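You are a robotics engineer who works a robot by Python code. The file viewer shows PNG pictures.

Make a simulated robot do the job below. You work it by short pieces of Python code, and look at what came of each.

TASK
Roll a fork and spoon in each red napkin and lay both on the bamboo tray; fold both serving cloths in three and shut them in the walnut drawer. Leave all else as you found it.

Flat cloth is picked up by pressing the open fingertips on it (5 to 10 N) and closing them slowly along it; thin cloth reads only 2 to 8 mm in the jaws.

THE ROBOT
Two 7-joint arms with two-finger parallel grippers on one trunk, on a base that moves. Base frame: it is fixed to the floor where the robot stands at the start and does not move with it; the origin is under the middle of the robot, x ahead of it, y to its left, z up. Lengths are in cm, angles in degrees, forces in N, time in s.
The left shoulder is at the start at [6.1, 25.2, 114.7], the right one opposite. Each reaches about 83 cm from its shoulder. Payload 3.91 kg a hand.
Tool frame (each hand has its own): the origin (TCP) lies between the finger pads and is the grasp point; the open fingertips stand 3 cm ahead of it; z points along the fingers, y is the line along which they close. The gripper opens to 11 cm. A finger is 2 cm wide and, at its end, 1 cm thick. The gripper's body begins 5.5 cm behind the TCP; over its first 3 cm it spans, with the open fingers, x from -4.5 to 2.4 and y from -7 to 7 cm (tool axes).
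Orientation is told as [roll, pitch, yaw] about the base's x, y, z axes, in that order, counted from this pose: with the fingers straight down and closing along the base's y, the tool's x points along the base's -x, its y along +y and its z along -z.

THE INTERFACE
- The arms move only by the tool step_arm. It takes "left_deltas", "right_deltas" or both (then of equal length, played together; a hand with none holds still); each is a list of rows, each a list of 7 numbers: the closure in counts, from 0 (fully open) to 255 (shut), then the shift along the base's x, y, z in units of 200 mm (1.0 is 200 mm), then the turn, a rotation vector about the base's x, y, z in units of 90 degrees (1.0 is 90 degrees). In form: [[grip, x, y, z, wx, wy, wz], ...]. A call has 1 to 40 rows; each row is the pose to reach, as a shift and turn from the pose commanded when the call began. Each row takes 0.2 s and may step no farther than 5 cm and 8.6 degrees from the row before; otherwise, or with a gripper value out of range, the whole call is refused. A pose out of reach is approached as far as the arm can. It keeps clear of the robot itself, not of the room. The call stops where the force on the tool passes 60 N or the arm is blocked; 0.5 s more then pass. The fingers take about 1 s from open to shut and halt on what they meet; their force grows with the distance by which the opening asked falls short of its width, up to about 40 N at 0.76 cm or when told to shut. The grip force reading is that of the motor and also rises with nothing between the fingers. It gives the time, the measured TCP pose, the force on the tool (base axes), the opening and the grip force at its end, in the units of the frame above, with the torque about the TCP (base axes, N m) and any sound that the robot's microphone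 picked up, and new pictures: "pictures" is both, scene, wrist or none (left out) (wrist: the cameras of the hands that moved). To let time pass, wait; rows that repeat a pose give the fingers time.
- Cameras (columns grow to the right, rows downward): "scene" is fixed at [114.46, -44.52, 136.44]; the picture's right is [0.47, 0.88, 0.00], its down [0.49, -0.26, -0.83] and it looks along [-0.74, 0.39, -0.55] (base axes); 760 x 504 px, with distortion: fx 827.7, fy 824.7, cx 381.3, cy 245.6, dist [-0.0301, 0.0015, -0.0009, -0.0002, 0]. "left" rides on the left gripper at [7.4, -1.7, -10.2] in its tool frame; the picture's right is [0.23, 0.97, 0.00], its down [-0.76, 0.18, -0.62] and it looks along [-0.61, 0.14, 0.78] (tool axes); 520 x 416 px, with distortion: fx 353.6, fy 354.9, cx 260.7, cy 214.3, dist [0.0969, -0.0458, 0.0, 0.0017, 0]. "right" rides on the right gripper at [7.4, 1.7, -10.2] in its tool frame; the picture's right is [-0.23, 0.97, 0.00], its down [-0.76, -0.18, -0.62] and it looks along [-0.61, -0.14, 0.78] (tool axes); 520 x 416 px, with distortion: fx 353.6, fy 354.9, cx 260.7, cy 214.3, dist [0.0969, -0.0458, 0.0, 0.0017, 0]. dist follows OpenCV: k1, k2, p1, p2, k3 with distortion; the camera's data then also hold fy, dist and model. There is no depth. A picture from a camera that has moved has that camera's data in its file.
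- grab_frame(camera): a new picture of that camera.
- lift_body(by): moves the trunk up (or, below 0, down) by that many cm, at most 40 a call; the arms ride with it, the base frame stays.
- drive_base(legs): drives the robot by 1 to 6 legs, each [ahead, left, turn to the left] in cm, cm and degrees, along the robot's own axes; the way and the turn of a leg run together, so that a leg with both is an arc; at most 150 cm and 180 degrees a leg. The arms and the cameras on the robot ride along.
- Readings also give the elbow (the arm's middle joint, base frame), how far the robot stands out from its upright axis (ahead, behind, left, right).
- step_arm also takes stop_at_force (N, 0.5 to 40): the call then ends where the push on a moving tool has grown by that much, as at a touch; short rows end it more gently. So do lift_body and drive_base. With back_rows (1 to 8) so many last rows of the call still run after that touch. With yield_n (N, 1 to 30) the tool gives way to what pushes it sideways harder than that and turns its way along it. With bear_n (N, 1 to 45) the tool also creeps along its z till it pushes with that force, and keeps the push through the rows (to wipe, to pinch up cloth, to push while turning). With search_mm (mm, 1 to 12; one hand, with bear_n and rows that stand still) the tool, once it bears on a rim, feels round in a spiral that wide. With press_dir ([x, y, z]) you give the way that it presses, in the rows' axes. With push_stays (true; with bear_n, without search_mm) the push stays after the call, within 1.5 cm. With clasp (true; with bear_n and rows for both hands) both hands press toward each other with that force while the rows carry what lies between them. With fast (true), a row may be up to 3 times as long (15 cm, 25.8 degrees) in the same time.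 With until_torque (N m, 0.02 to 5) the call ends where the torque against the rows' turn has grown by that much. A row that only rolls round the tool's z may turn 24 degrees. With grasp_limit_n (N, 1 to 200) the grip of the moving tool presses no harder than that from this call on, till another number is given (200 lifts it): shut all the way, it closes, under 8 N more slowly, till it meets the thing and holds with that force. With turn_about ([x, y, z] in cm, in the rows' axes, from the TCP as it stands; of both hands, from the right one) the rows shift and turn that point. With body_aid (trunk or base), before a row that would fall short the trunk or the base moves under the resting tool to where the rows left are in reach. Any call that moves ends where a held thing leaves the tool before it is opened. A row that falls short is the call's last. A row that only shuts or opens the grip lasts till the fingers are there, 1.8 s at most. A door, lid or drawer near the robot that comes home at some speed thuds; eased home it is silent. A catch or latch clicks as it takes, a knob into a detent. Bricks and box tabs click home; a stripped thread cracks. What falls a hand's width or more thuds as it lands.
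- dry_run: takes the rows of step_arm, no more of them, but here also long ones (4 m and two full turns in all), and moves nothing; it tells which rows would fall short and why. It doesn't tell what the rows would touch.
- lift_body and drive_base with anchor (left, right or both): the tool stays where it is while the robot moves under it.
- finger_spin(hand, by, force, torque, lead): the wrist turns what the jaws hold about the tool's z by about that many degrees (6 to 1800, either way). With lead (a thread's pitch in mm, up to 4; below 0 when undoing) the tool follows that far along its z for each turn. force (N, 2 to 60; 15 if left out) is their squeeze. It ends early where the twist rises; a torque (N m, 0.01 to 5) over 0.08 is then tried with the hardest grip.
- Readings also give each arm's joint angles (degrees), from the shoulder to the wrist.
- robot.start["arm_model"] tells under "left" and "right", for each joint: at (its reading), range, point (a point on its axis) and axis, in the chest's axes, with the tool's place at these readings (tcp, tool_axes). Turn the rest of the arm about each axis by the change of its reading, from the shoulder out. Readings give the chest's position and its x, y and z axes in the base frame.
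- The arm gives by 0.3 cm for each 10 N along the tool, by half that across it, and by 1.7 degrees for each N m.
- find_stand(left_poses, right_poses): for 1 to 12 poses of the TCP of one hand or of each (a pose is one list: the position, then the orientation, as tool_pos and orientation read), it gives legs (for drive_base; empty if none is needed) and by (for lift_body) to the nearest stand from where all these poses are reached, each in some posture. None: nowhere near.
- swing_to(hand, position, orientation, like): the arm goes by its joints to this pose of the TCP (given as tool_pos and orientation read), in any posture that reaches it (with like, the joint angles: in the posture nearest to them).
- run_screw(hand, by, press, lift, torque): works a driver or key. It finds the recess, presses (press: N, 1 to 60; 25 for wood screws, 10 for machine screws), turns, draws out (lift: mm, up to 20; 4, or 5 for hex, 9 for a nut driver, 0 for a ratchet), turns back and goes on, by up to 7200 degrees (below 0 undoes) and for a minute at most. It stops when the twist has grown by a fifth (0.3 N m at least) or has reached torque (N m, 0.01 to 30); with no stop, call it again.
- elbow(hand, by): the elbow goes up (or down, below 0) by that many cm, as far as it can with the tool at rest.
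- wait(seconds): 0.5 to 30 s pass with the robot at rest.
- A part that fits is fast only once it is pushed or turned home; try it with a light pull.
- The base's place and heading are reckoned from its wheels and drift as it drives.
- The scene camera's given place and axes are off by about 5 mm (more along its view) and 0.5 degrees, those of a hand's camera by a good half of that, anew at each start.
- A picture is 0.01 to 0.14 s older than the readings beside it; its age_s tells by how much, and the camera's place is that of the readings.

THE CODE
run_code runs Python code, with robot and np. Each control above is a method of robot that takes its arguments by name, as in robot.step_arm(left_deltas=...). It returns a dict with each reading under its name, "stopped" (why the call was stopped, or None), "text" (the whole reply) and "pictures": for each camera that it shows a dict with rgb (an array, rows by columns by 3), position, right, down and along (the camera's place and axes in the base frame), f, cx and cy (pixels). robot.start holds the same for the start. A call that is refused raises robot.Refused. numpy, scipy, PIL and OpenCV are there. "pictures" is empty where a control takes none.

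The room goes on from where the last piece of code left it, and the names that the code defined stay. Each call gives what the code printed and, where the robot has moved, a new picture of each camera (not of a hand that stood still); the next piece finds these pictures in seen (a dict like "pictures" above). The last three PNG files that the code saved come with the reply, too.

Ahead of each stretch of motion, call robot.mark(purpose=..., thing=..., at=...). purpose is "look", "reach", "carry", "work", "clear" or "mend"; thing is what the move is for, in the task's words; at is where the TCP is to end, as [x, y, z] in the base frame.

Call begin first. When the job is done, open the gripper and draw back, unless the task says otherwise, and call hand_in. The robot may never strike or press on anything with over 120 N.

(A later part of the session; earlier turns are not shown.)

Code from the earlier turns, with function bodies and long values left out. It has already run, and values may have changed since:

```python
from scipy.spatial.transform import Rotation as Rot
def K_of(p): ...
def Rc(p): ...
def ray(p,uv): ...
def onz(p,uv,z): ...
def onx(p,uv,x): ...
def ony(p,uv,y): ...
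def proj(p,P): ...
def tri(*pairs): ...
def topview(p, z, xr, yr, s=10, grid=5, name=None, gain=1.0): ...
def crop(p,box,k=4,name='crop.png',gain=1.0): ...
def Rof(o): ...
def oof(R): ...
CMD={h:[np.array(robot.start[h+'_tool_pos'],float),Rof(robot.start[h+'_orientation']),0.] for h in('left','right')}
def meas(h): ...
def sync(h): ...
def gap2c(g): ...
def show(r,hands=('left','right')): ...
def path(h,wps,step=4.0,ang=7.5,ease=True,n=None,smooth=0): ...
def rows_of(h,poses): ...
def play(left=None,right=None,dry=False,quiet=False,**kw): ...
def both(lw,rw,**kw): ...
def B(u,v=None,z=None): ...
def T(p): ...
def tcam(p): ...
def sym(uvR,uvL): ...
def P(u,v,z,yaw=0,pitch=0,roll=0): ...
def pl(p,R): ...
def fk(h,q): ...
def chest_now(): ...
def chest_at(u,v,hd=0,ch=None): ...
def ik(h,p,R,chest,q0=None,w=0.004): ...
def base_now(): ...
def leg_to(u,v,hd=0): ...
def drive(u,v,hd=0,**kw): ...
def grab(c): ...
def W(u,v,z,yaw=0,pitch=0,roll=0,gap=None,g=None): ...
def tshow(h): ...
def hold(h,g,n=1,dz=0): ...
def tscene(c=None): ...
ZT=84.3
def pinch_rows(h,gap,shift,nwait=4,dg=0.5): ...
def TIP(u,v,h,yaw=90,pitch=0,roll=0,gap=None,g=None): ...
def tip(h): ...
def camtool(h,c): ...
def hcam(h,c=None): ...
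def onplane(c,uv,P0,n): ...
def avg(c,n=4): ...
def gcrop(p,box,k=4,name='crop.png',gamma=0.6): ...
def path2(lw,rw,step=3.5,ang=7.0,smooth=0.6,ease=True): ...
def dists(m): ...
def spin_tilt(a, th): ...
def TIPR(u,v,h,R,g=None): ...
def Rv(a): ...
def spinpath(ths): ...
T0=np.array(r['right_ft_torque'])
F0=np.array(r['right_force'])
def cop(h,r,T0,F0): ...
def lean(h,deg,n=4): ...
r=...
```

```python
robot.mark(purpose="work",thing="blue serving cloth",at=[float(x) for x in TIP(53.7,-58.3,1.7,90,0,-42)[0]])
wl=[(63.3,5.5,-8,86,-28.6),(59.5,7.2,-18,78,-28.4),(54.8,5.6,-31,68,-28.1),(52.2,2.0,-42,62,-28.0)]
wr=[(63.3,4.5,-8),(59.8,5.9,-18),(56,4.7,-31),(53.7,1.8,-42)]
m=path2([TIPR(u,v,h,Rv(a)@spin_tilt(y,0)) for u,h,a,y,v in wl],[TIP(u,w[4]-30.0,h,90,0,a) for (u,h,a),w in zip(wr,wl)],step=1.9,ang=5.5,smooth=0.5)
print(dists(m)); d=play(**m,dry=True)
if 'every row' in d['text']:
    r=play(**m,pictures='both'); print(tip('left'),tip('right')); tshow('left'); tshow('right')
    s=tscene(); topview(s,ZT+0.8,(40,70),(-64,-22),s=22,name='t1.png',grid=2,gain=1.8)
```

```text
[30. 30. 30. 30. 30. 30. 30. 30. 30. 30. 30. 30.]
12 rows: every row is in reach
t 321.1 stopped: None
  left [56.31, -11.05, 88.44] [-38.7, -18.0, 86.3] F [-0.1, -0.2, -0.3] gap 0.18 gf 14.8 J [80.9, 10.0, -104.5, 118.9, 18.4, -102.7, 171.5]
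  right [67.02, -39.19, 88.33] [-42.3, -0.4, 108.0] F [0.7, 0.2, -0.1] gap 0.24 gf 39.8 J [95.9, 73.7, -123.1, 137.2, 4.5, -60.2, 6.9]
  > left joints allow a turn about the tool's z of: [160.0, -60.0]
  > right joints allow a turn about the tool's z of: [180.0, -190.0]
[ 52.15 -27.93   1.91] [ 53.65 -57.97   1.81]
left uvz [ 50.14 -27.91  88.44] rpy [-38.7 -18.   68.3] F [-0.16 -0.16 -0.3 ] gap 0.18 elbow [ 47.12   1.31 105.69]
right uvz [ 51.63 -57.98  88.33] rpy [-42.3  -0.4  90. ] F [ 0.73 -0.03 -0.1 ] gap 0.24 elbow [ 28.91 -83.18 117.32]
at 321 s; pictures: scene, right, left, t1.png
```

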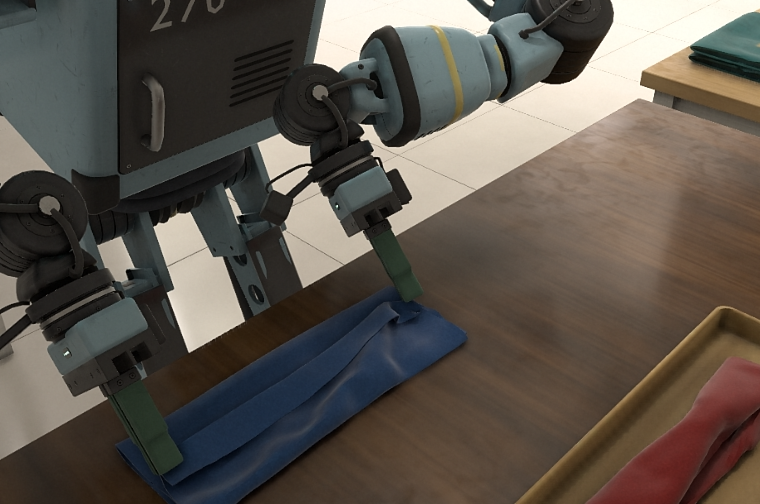

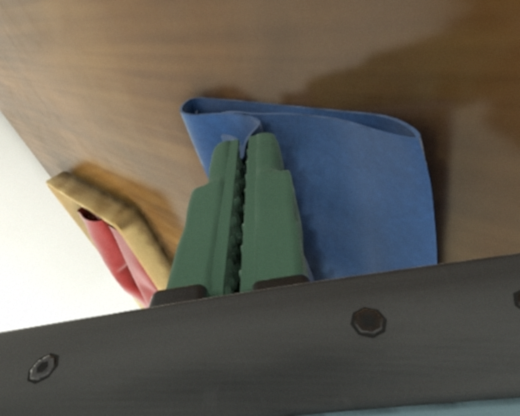

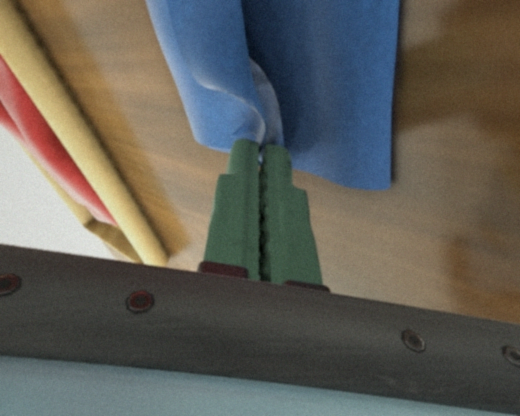

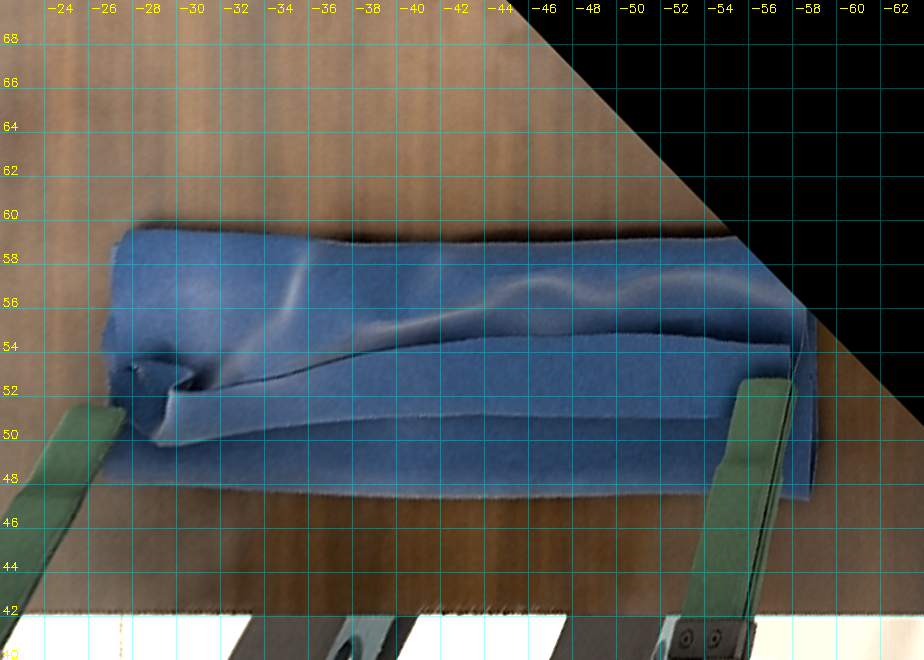

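```python
g=gap2c(3.6)
r=play(left=hold('left',g,2,dz=0.6),right=hold('right',g,2,dz=0.6),pictures='both'); print(tip('left'),tip('right'))
s=tscene(); gcrop(s,(90,250,500,504),k=3,name='c1.png',gamma=0.5)
```

```text
t 321.8 stopped: None
  left [56.36, -11.05, 89.05] [-38.7, -18.0, 86.3] F [-0.3, -0.2, -0.2] gap 3.58 gf 0.0 J [79.9, 10.4, -102.6, 119.5, 17.9, -103.8, 169.7]
  right [67.05, -39.21, 88.9] [-42.3, -0.4, 108.0] F [0.7, 0.0, -0.4] gap 3.54 gf 0.1 J [96.7, 74.3, -122.7, 138.0, 5.7, -60.4, 6.0]
  > left joints allow a turn about the tool's z of: [170.0, -60.0]
  > right joints allow a turn about the tool's z of: [180.0, -190.0]
[ 52.2  -27.95   2.52] [ 53.67 -58.     2.38]
at 322 s; pictures: scene, right, left, c1.png
```

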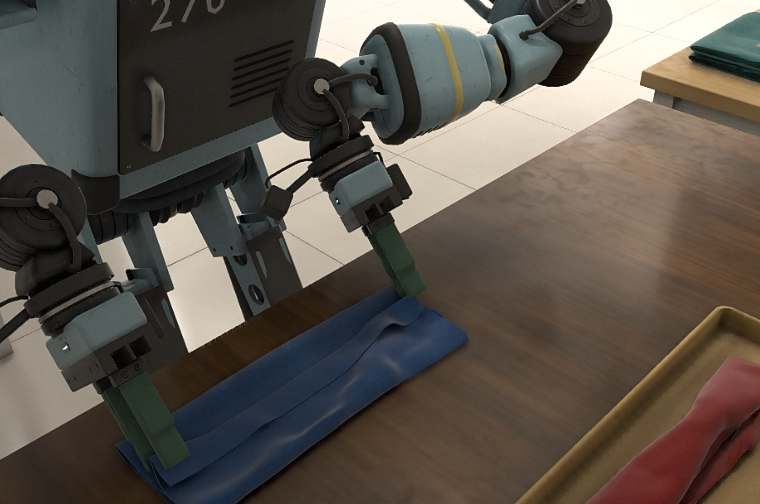

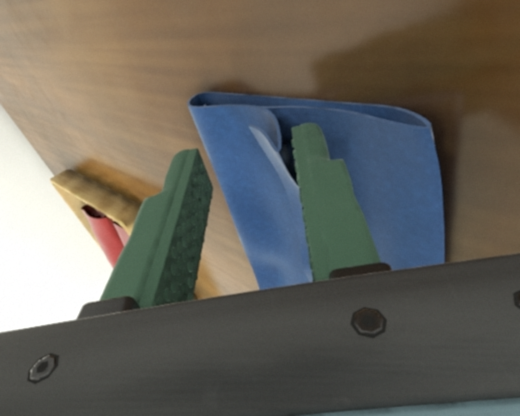

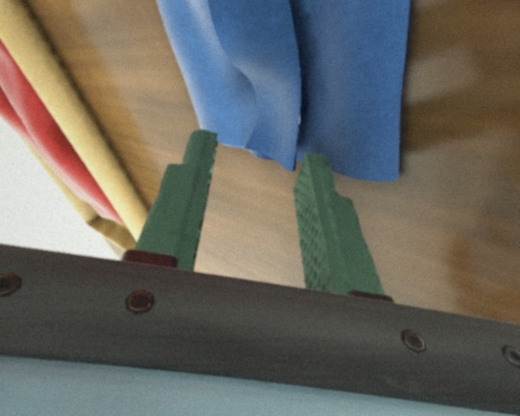

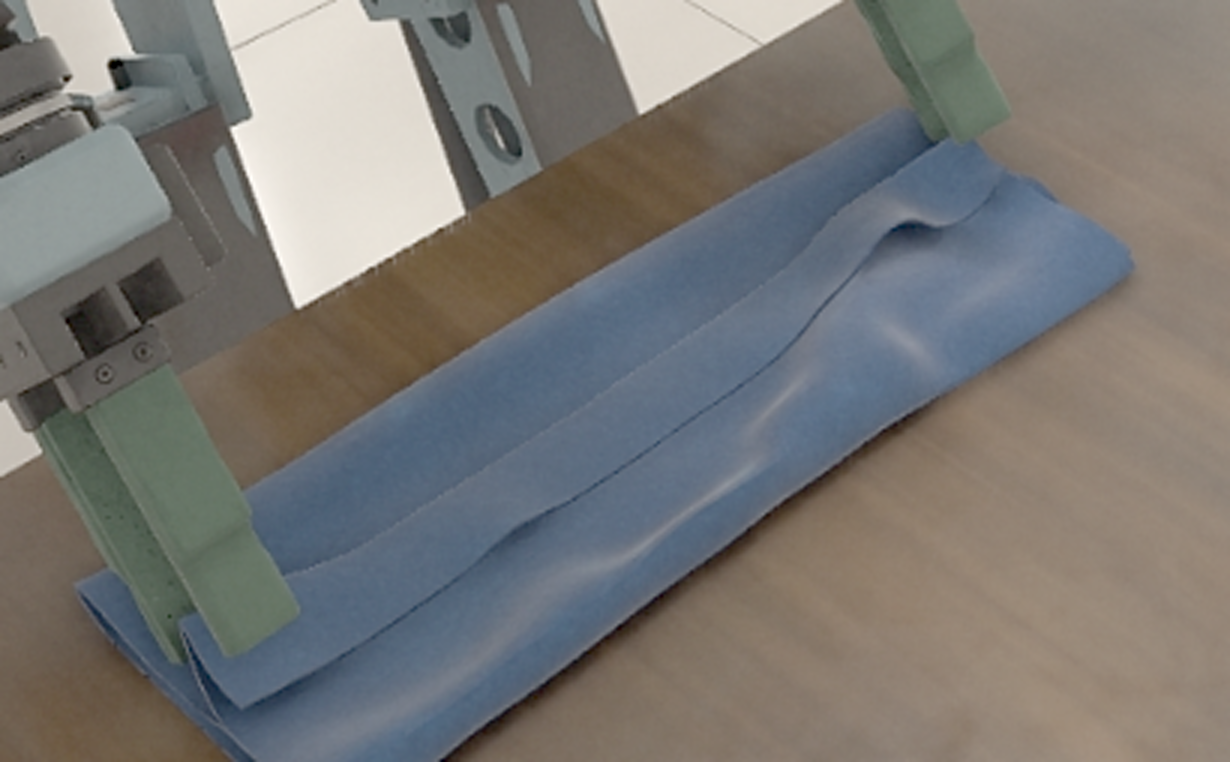

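```python
robot.mark(purpose="mend",thing="blue serving cloth",at=[float(x) for x in B(47,-55,87.9)])
m=path2([TIPR(51,-27.9,4.2,Rv(-36)@spin_tilt(64,0)),TIPR(54,-30,5.2,Rv(-10)@spin_tilt(75,0),g=gap2c(1)),TIPR(56.3,-32.5,3.2,Rv(12)@spin_tilt(85,0),g=gap2c(0.3))],
        [TIP(52.5,-58,4.2,90,0,-36),TIP(55.5,-57,5.2,90,0,-10,gap=1),TIP(57.6,-55.5,3.2,90,0,12,gap=0.3)],step=2.5,ang=7,smooth=0.6)
d=play(**m,dry=True)
if 'every row' in d['text']:
    r=play(**m,pictures='both'); print(tip('left'),tip('right')); tshow('left'); tshow('right')
    topview(hcam('left',r['pictures']['left']),ZT+0.7,(44,64),(-40,-22),s=35,name='t1.png',grid=1)
    topview(hcam('right',r['pictures']['right']),ZT+0.7,(44,64),(-63,-40),s=35,name='t2.png',grid=1)
```

```text
11 rows: every row is in reach
t 324.7 stopped: None
  left [64.12, -13.32, 90.42] [11.9, 1.3, 103.3] F [-0.3, 0.2, -0.1] gap 0.91 gf 0.1 J [76.5, -1.5, -68.3, 75.2, 65.1, -104.9, 154.8]
  right [72.44, -34.74, 90.45] [11.9, -0.3, 107.9] F [-0.4, -0.3, 0.6] gap 0.46 gf 0.1 J [110.0, 49.0, -114.5, 99.0, 97.5, -75.0, -43.0]
  > left joints allow a turn about the tool's z of: [330.0, -20.0]
  > right joints allow a turn about the tool's z of: [220.0, -130.0]
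[ 56.24 -32.5    3.19] [ 57.54 -55.41   3.21]
left uvz [ 56.87 -32.48  90.42] rpy [11.9  1.3 85.3] F [-0.22  0.28 -0.1 ] gap 0.91 elbow [ 46.69  -5.17 105.12]
right uvz [ 58.16 -55.42  90.45] rpy [11.9 -0.3 89.9] F [-0.47 -0.16  0.6 ] gap 0.46 elbow [ 41.66 -75.35 121.02]
at 325 s; pictures: scene, right, left, t1.png, t2.png
```

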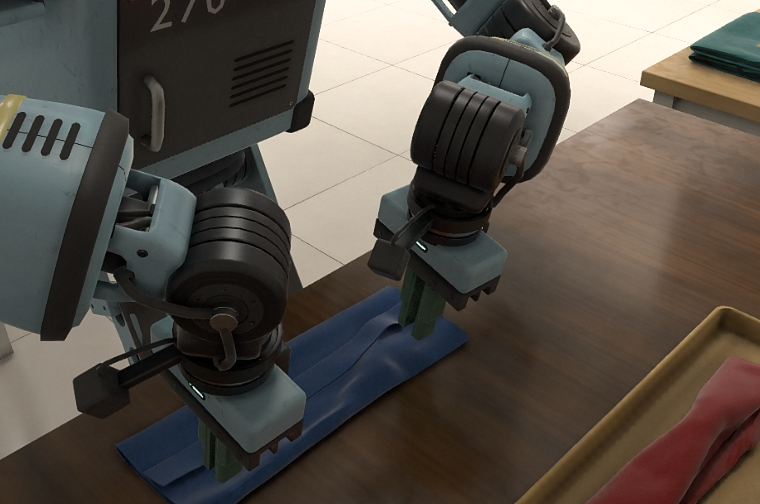

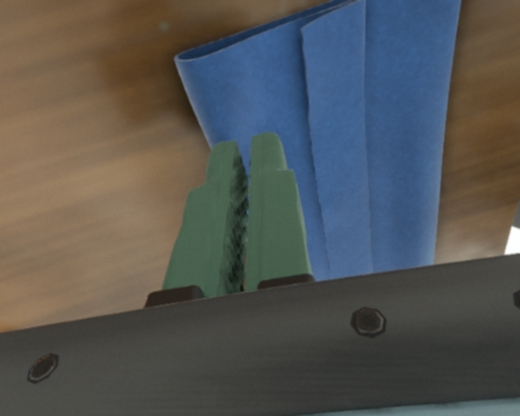

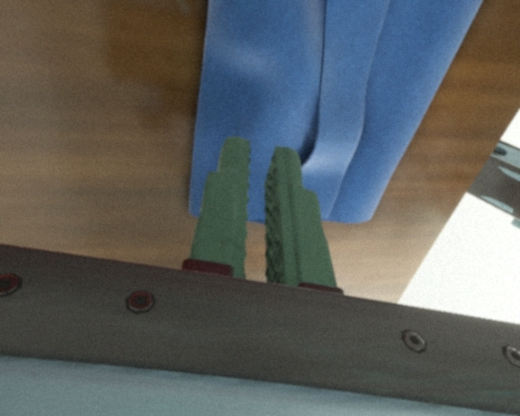

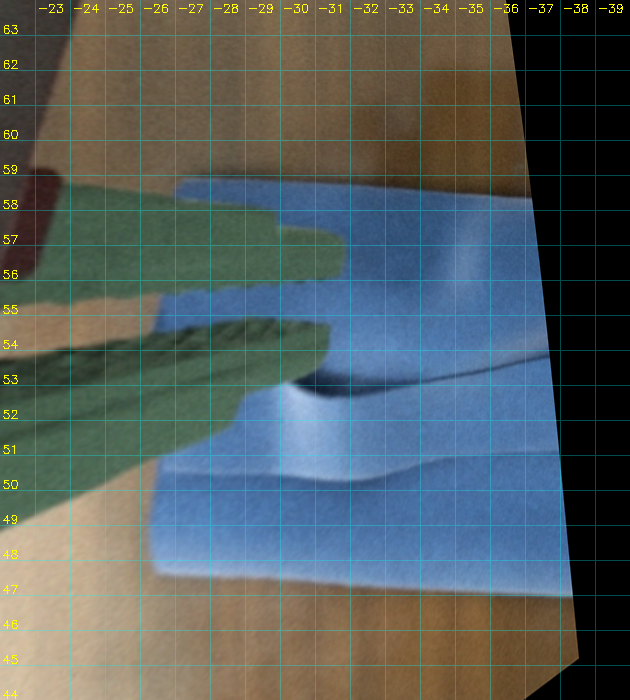

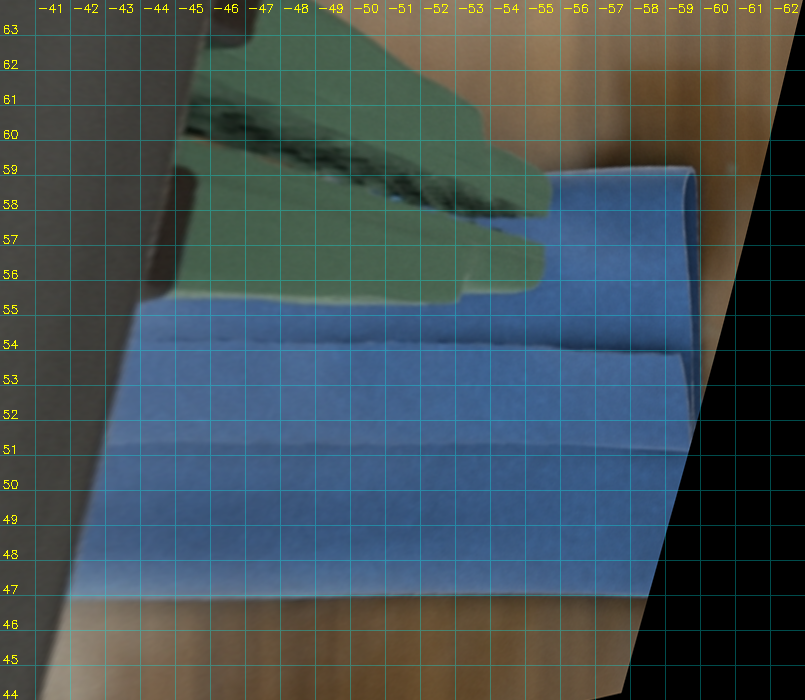

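```python
def FARF(u,v,h,R,gap):
    """pose that puts the far finger's inner tip corner at (u,v,h)"""
    return (B(u,v,ZT+h)-R@np.array([0,-gap/2,3]),R,gap2c(gap))
RL=Rv(25)@spin_tilt(80,0); RR_=Rv(25)@spin_tilt(90,0)
m=path2([FARF(55.3,-31.4,2.0,RL,2.0),FARF(54.3,-31.4,0.95,RL,2.0),FARF(51.6,-31.4,0.9,RL,2.0)],[FARF(56.3,-57.8,2.0,RR_,2.0),FARF(55.2,-57.8,0.65,RR_,2.0),FARF(52.5,-57.8,0.6,RR_,2.0)],step=1.0,ang=5,smooth=0.3)
d=play(**m,dry=True)
if 'every row' in d['text']:
    r=play(**m,pictures='both'); print(tip('left'),tip('right')); tshow('left'); tshow('right')
    gcrop(r['pictures']['right'],(130,40,420,260),k=3,name='c2.png',gamma=0.8)
    gcrop(r['pictures']['left'],(130,20,420,240),k=3,name='c3.png',gamma=0.8)
```

```text
10 rows: every row is in reach
t 327.0 stopped: None
  left [59.05, -13.57, 88.25] [24.5, 4.5, 99.0] F [0.1, 0.0, 0.1] gap 2.02 gf 0.0 J [74.5, 1.6, -72.6, 76.6, 78.0, -104.4, 152.1]
  right [68.13, -38.65, 88.02] [24.5, -0.1, 107.8] F [-0.2, -0.2, 1.1] gap 1.95 gf 0.0 J [106.8, 51.2, -117.5, 98.5, 103.6, -79.6, -47.3]
  > left joints allow a turn about the tool's z of: [320.0, -20.0]
  > right joints allow a turn about the tool's z of: [220.0, -120.0]
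[ 50.7  -31.17   1.23] [ 51.61 -57.8    0.99]
left uvz [ 51.97 -31.15  88.25] rpy [24.5  4.5 81. ] F [ 0.1  -0.03  0.1 ] gap 2.02 elbow [ 46.16  -3.56 103.99]
right uvz [ 52.85 -57.81  88.02] rpy [24.5 -0.1 89.8] F [-0.25 -0.13  1.1 ] gap 1.95 elbow [ 40.53 -76.26 119.7 ]
at 327 s; pictures: scene, right, left, c2.png, c3.png
```

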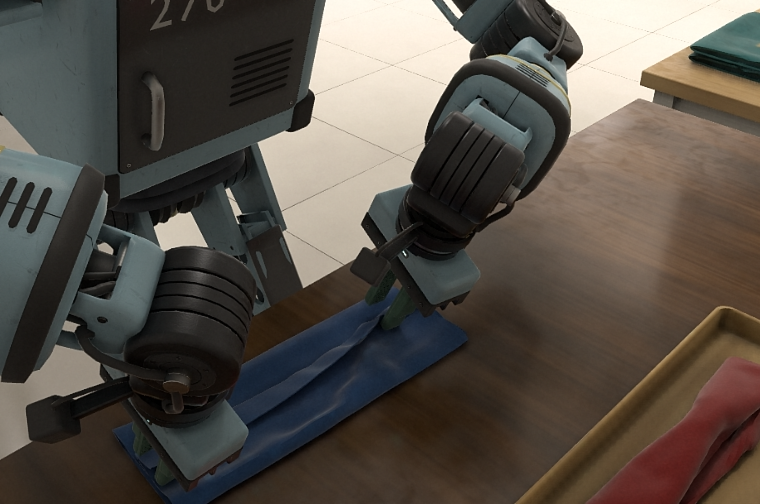

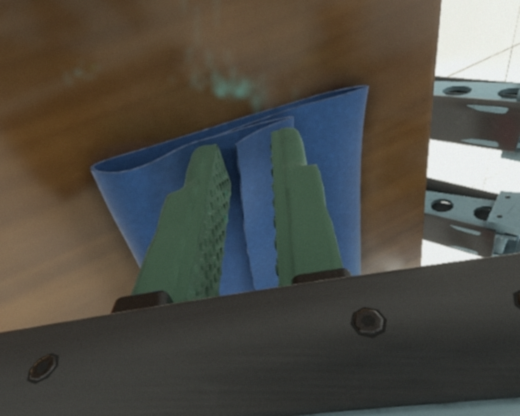

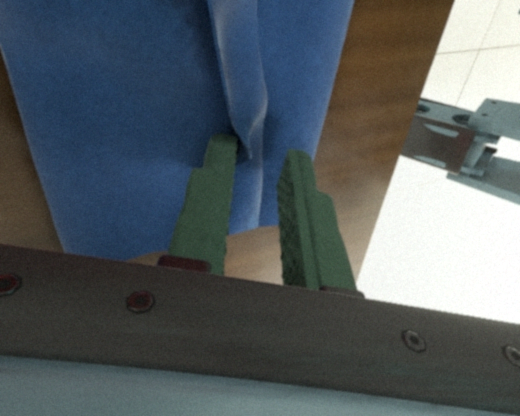

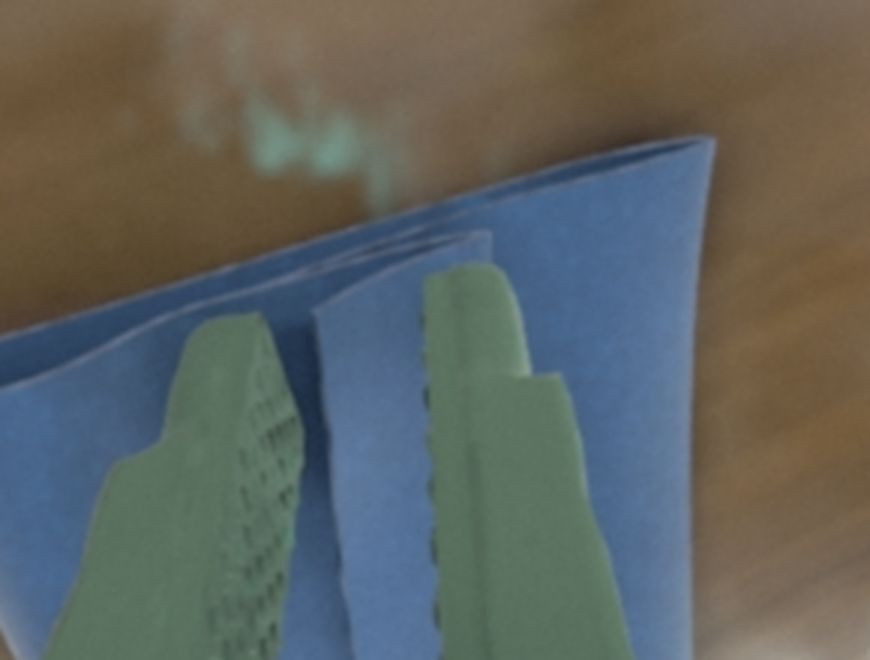

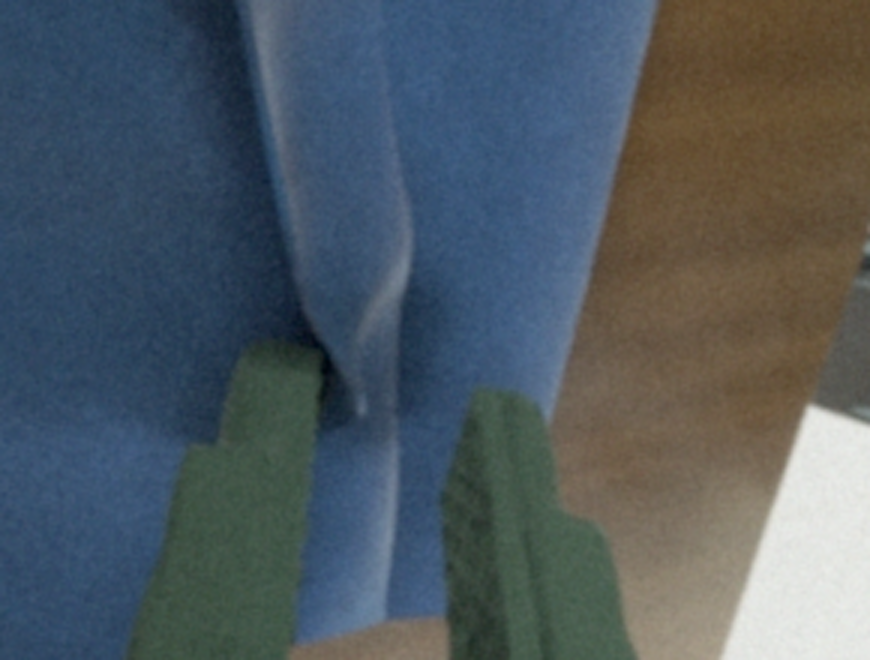

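```python
import inspect, time
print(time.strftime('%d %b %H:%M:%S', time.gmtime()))
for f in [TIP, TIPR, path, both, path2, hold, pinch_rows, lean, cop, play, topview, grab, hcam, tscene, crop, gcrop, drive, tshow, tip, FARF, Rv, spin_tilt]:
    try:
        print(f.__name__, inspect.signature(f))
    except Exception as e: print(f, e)
tshow()
```

```text
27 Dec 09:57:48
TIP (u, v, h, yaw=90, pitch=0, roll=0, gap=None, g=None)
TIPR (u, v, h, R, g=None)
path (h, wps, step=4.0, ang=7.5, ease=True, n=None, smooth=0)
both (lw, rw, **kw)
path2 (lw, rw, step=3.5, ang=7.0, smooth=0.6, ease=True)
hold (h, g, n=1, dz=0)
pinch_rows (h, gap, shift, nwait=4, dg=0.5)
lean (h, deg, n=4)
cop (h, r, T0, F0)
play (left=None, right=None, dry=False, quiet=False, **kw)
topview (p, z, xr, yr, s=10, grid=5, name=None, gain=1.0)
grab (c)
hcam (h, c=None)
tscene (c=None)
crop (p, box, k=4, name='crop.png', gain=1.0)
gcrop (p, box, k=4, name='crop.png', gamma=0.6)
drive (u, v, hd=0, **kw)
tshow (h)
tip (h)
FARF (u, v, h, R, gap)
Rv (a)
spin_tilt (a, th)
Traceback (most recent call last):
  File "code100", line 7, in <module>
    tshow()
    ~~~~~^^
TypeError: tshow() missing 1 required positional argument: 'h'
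at 327 s; pictures: none, as the robot has not moved
```

```python
tshow('left'); tshow('right')
print(CMD)
sc=grab('scene'); L=grab('left'); Rr=grab('right')
from PIL import Image
topview(tscene(sc),ZT+0.6,(35,75),(-70,-15),s=16,name='top.png')
Image.fromarray(L['rgb']).resize((1040,832),Image.LANCZOS).save('l.png')
Image.fromarray(Rr['rgb']).resize((1040,832),Image.LANCZOS).save('r.png')
```

```text
left uvz [ 51.97 -31.15  88.25] rpy [24.5  4.5 81. ] F [ 0.1  -0.03  0.1 ] gap 2.02 elbow [ 46.16  -3.56 103.99]
right uvz [ 52.85 -57.81  88.02] rpy [24.5 -0.1 89.8] F [-0.25 -0.13  1.1 ] gap 1.95 elbow [ 40.53 -76.26 119.7 ]
{'left': [array([ 59.08, -13.64,  88.34]), array([[ 0.15, -0.9 , -0.4 ],
       [-0.99, -0.11, -0.13],
       [ 0.07,  0.42, -0.91]]), np.float64(208.63636363636363)], 'right': [array([ 68.14, -38.64,  88.04]), array([[ 0.31, -0.86, -0.4 ],
       [-0.95, -0.28, -0.13],
       [ 0.  ,  0.42, -0.91]]), np.float64(208.63636363636363)]}
at 327 s; pictures: top.png, l.png, r.png
```

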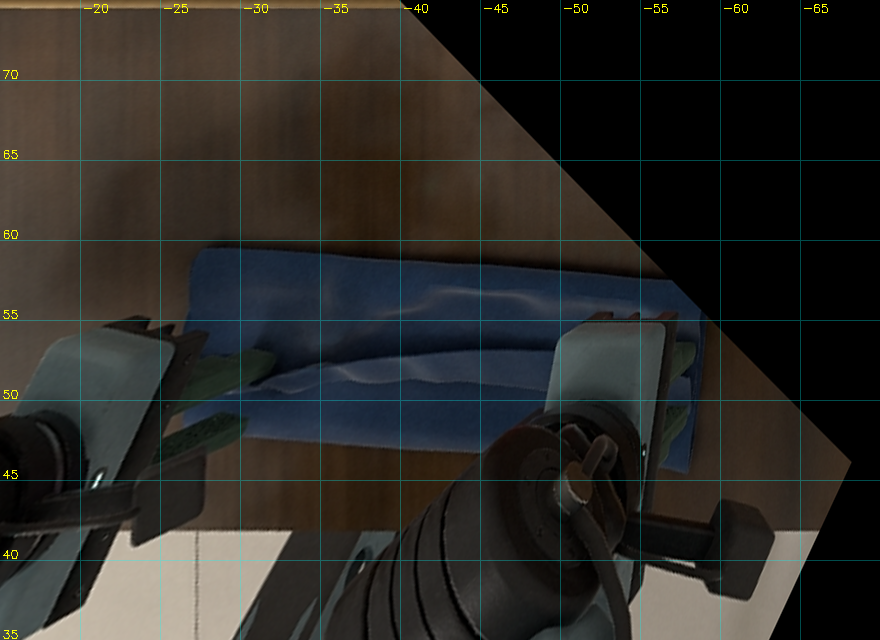

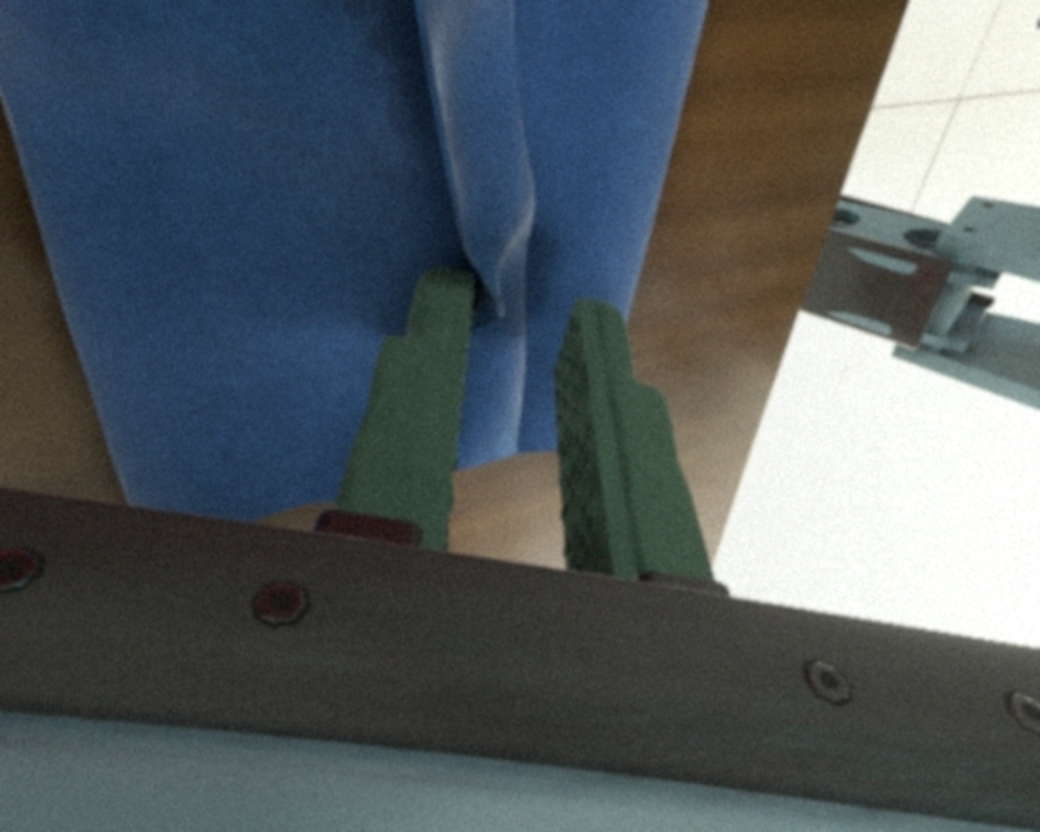

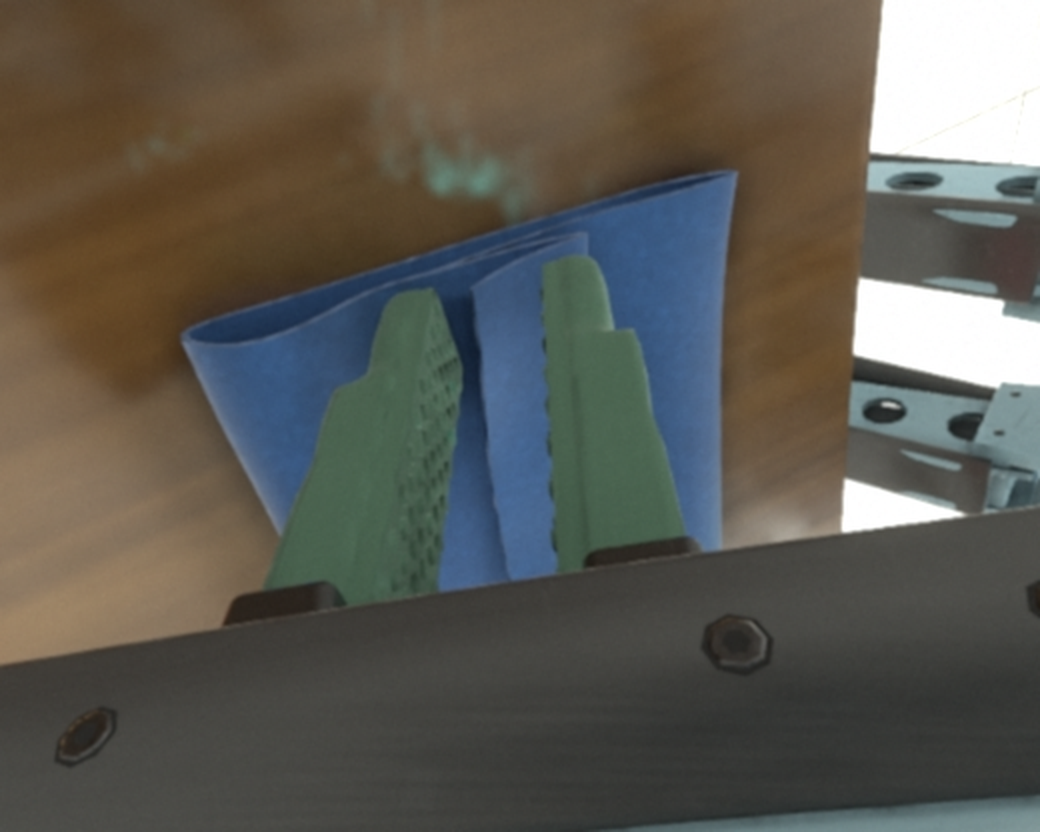

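```python
La=avg('left',6) if 'n' in inspect.signature(avg).parameters or True else L
gcrop(La,(140,60,330,280),k=5,name='l.png',gamma=0.8)
sa=avg('scene',6)
print(proj(tscene(sa),np.array([51,-31,ZT+1])),proj(tscene(sa),np.array([52,-57,ZT+1])))
```

```text
[[380.38 313.21]] [[164.19 461.76]]
at 327 s; pictures: l.png
```

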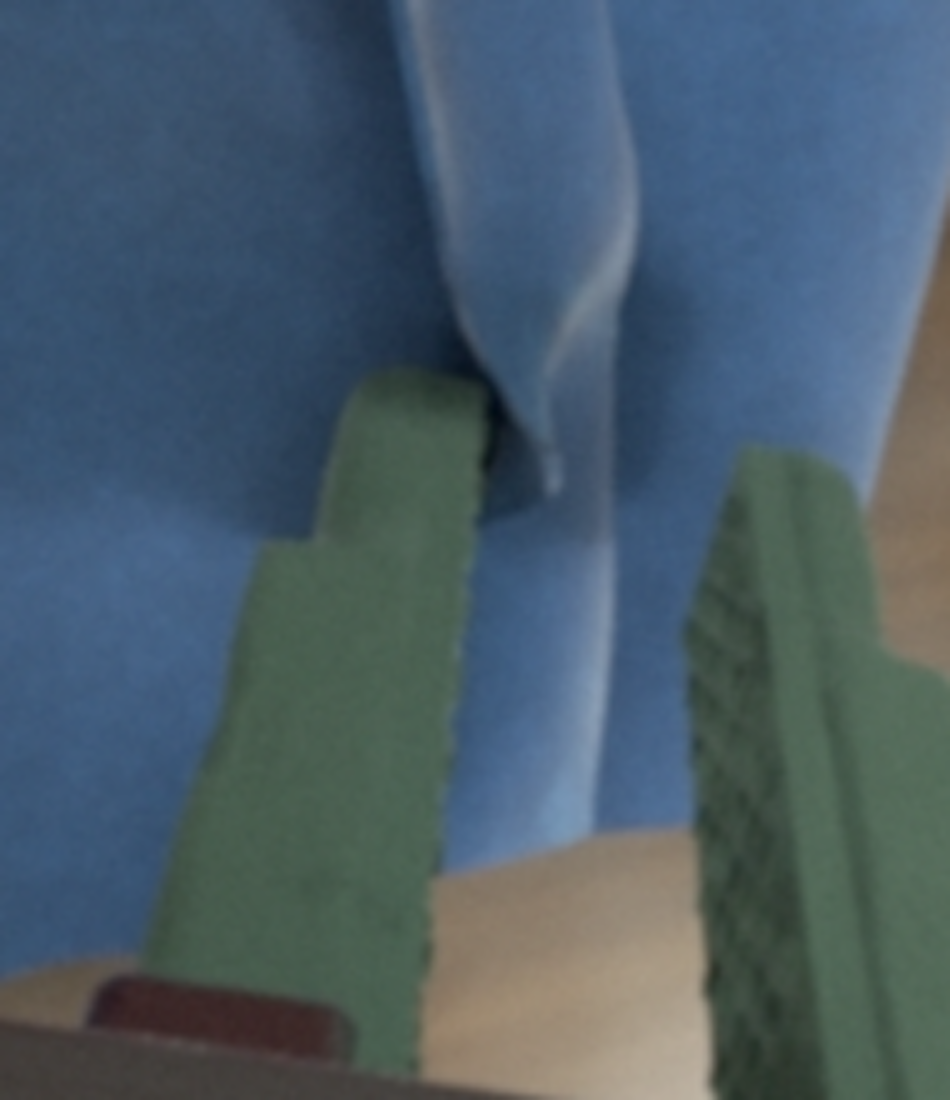

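```python
gcrop(sa,(320,260,460,370),k=7,name='s1.png',gamma=0.55)
gcrop(sa,(120,300,400,504),k=4,name='s2.png',gamma=0.55)
```

```text
at 327 s; pictures: s1.png, s2.png
```

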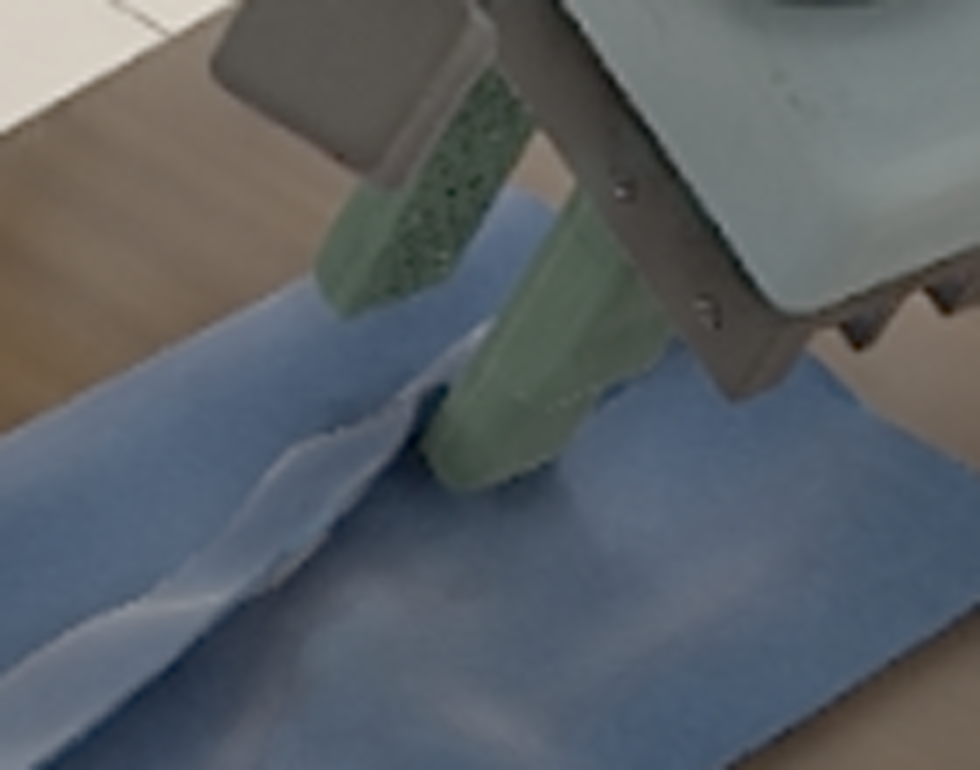

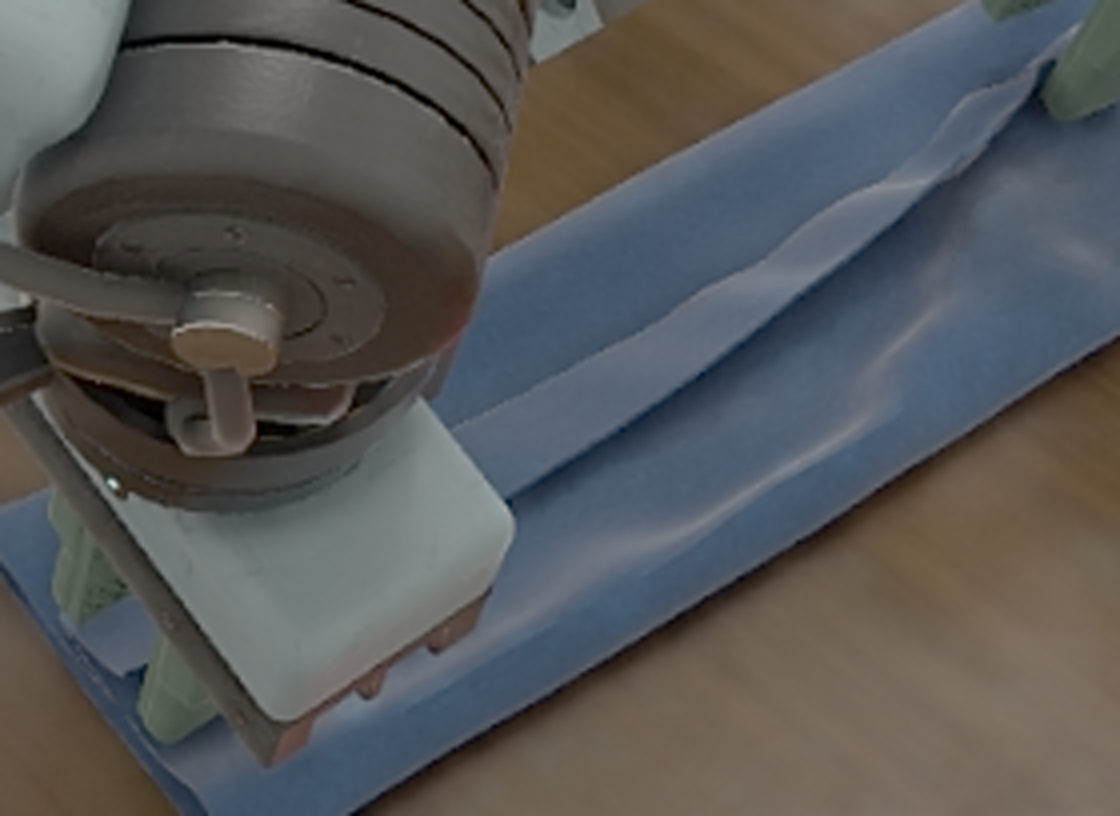

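```python
Ra=avg('right',6)
gcrop(Ra,(170,90,330,220),k=6,name='r.png',gamma=0.9)
gcrop(sa,(120,425,200,504),k=11,name='s1.png',gamma=0.55)
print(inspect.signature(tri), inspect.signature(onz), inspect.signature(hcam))
```

```text
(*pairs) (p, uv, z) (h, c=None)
at 327 s; pictures: r.png, s1.png
```

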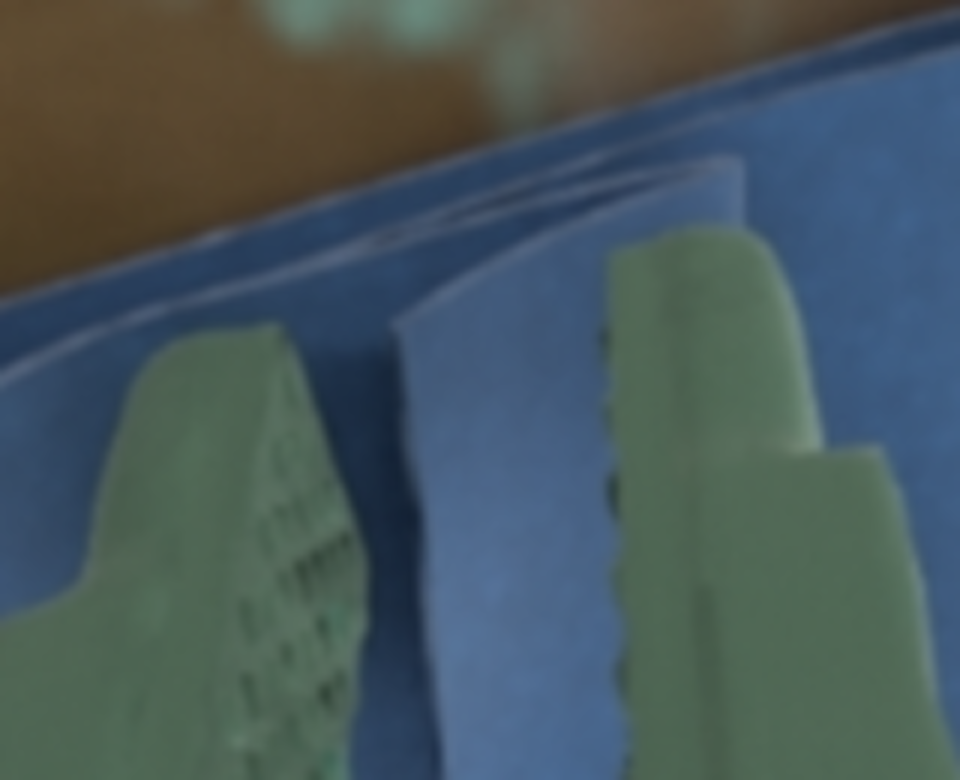

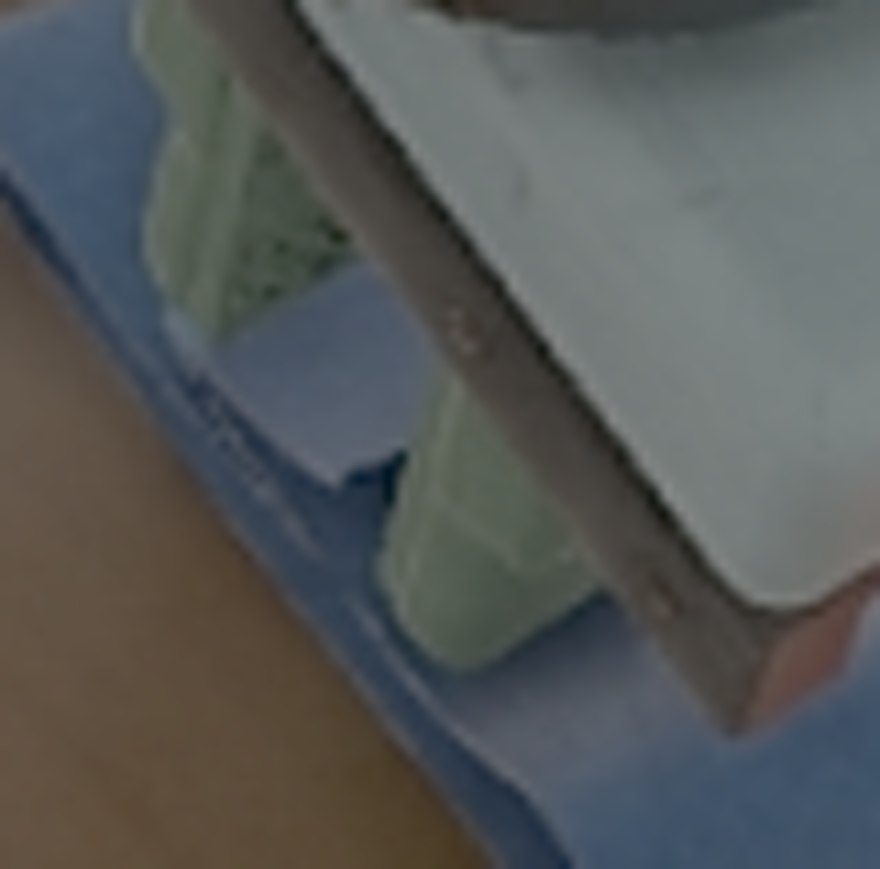

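```python
hr=hcam('right',Ra); ts=tscene(sa)
def rp(x,y): return (170+x/6,90+y/6)
def sp(x,y): return (120+x/11,425+y/11)
print('hem corner',tri((hr,rp(395,322)),(ts,sp(338,487))))
print('near finger inner corner',tri((hr,rp(610,252)),(ts,sp(220,345))))
print('far finger inner corner',tri((hr,rp(280,325)),(ts,sp(385,590))))
print('fold',tri((hr,rp(742,160)),(ts,sp(165,320))))
print(tip('right'),tip('left'))
```

```text
hem corner (array([ 51.75, -58.43,  84.88]), [0.37, 0.37])
near finger inner corner (array([ 50.08, -58.33,  84.99]), [0.37, 0.37])
far finger inner corner (array([ 52.49, -58.59,  84.52]), [0.36, 0.36])
fold (array([ 48.33, -57.95,  83.64]), [0.34, 0.34])
[ 51.61 -57.8    0.99] [ 50.7  -31.17   1.23]
at 327 s; pictures: none, as the robot has not moved
```

```python
import inspect
def RR(yaw,pitch,roll):
    w=TIP(50,-40,1,yaw,pitch,roll,gap=2)
    return w[1]
print(TIP(50,-40,1,90,0,25,gap=2))
w=FARF(52.5,-57.8,0.6,RR(90,0,25),2.0); print(w, CMD['right'])
RL=CMD['left'][1].copy()
w=FARF(51.6,-31.4,0.9,RL,2.0); print(w, CMD['left'])
```

```text
(array([ 61.12, -22.2 ,  88.02]), array([[ 0.31, -0.86, -0.4 ],
       [-0.95, -0.28, -0.13],
       [ 0.  ,  0.42, -0.91]]), 208.63636363636363)
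(array([ 68.14, -38.64,  88.04]), array([[ 0.31, -0.86, -0.4 ],
       [-0.95, -0.28, -0.13],
       [ 0.  ,  0.42, -0.91]]), 208.63636363636363) [array([ 68.14, -38.64,  88.04]), array([[ 0.31, -0.86, -0.4 ],
       [-0.95, -0.28, -0.13],
       [ 0.  ,  0.42, -0.91]]), np.float64(208.63636363636363)]
(array([ 59.08, -13.64,  88.34]), array([[ 0.15, -0.9 , -0.4 ],
       [-0.99, -0.11, -0.13],
       [ 0.07,  0.42, -0.91]]), 208.63636363636363) [array([ 59.08, -13.64,  88.34]), array([[ 0.15, -0.9 , -0.4 ],
       [-0.99, -0.11, -0.13],
       [ 0.07,  0.42, -0.91]]), np.float64(208.63636363636363)]
at 327 s; pictures: none, as the robot has not moved
```

```python
rw=[FARF(52.5,-57.8,0.65,RR(90,0,8),4.5),FARF(51.3,-57.8,0.65,RR(90,0,8),5.5),FARF(50.5,-57.8,1.05,RR(90,0,15),5.5),FARF(49.6,-57.8,1.4,RR(90,0,22),5.5)]
lw=[FARF(51.6,-31.4,0.95,RL,4.5),FARF(51.0,-31.4,1.05,RL,5.5),FARF(50.3,-31.4,1.2,RL,5.5),FARF(49.5,-31.4,1.3,RL,5.5)]
def seg_rows(h,wps,ns):
    # explicit interpolation with given rows per leg
    from scipy.spatial.transform import Rotation as Ro, Slerp
    out=[]; cur=(CMD[h][0],CMD[h][1],CMD[h][2])
    for w,n in zip(wps,ns):
        sl=Slerp([0,1],Ro.from_matrix([cur[1],w[1]]))
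        g1=w[2] if w[2] is not None else cur[2]
        t0=cur[0]+cur[1]@np.array([0,0,3]); t1=w[0]+w[1]@np.array([0,0,3])
        for k in range(1,n+1):
            s=k/n; R=sl([s]).as_matrix()[0]
            out.append(((1-s)*t0+s*t1-R@np.array([0,0,3]),R,(1-s)*cur[2]+s*g1))
        cur=(w[0],w[1],g1)
    return out
x=path('right',rw); print(type(x),type(x[0]),len(x[0]),x[0])
```

```text
<class 'list'> <class 'tuple'> 3 (array([ 67.76, -38.76,  88.08]), array([[ 0.31, -0.88, -0.36],
       [-0.95, -0.29, -0.12],
       [ 0.  ,  0.37, -0.93]]), np.float64(198.1384971646102))
at 327 s; pictures: none, as the robot has not moved
```

```python
rr=seg_rows('right',rw,[3,2,2,2]); ll=seg_rows('left',lw,[3,2,2,2])
d=play(left=ll,right=rr,dry=True); print(d['text'][:300])
if 'every row' in d['text']:
    robot.mark(purpose='mend',thing='blue serving cloth (doubled hem)',at=list(map(float,rr[-1][0])))
    r=play(left=ll,right=rr)
    tshow('left');tshow('right')
    sc=grab('scene'); L=grab('left'); Rr=grab('right')
    gcrop(sc,(120,260,460,504),k=3,name='s1.png',gamma=0.6)
```

```text
9 rows: every row is in reach
every row is in reach
t 329.6 stopped: None
  left [55.46, -14.46, 89.46] [24.4, 4.5, 98.9] F [0.1, 0.1, 0.1] gap 5.52 gf 0.0 J [76.8, 5.2, -77.7, 87.1, 83.4, -101.1, 160.5]
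  right [63.6, -40.1, 89.51] [21.5, -0.2, 107.8] F [-0.4, -0.3, 0.5] gap 5.46 gf 0.0 J [109.3, 59.1, -118.0, 112.9, 98.1, -78.1, -39.8]
  > left joints allow a turn about the tool's z of: [330.0, -10.0]
  > right joints allow a turn about the tool's z of: [210.0, -130.0]
left uvz [ 48.28 -30.89  89.46] rpy [24.4  4.5 80.9] F [0.13 0.06 0.1 ] gap 5.52 elbow [ 46.72  -1.51 104.79]
right uvz [ 48.1  -57.79  89.51] rpy [21.5 -0.2 89.8] F [-0.47 -0.16  0.5 ] gap 5.46 elbow [ 37.07 -79.11 120.5 ]
at 330 s; pictures: scene, right, left, s1.png
```

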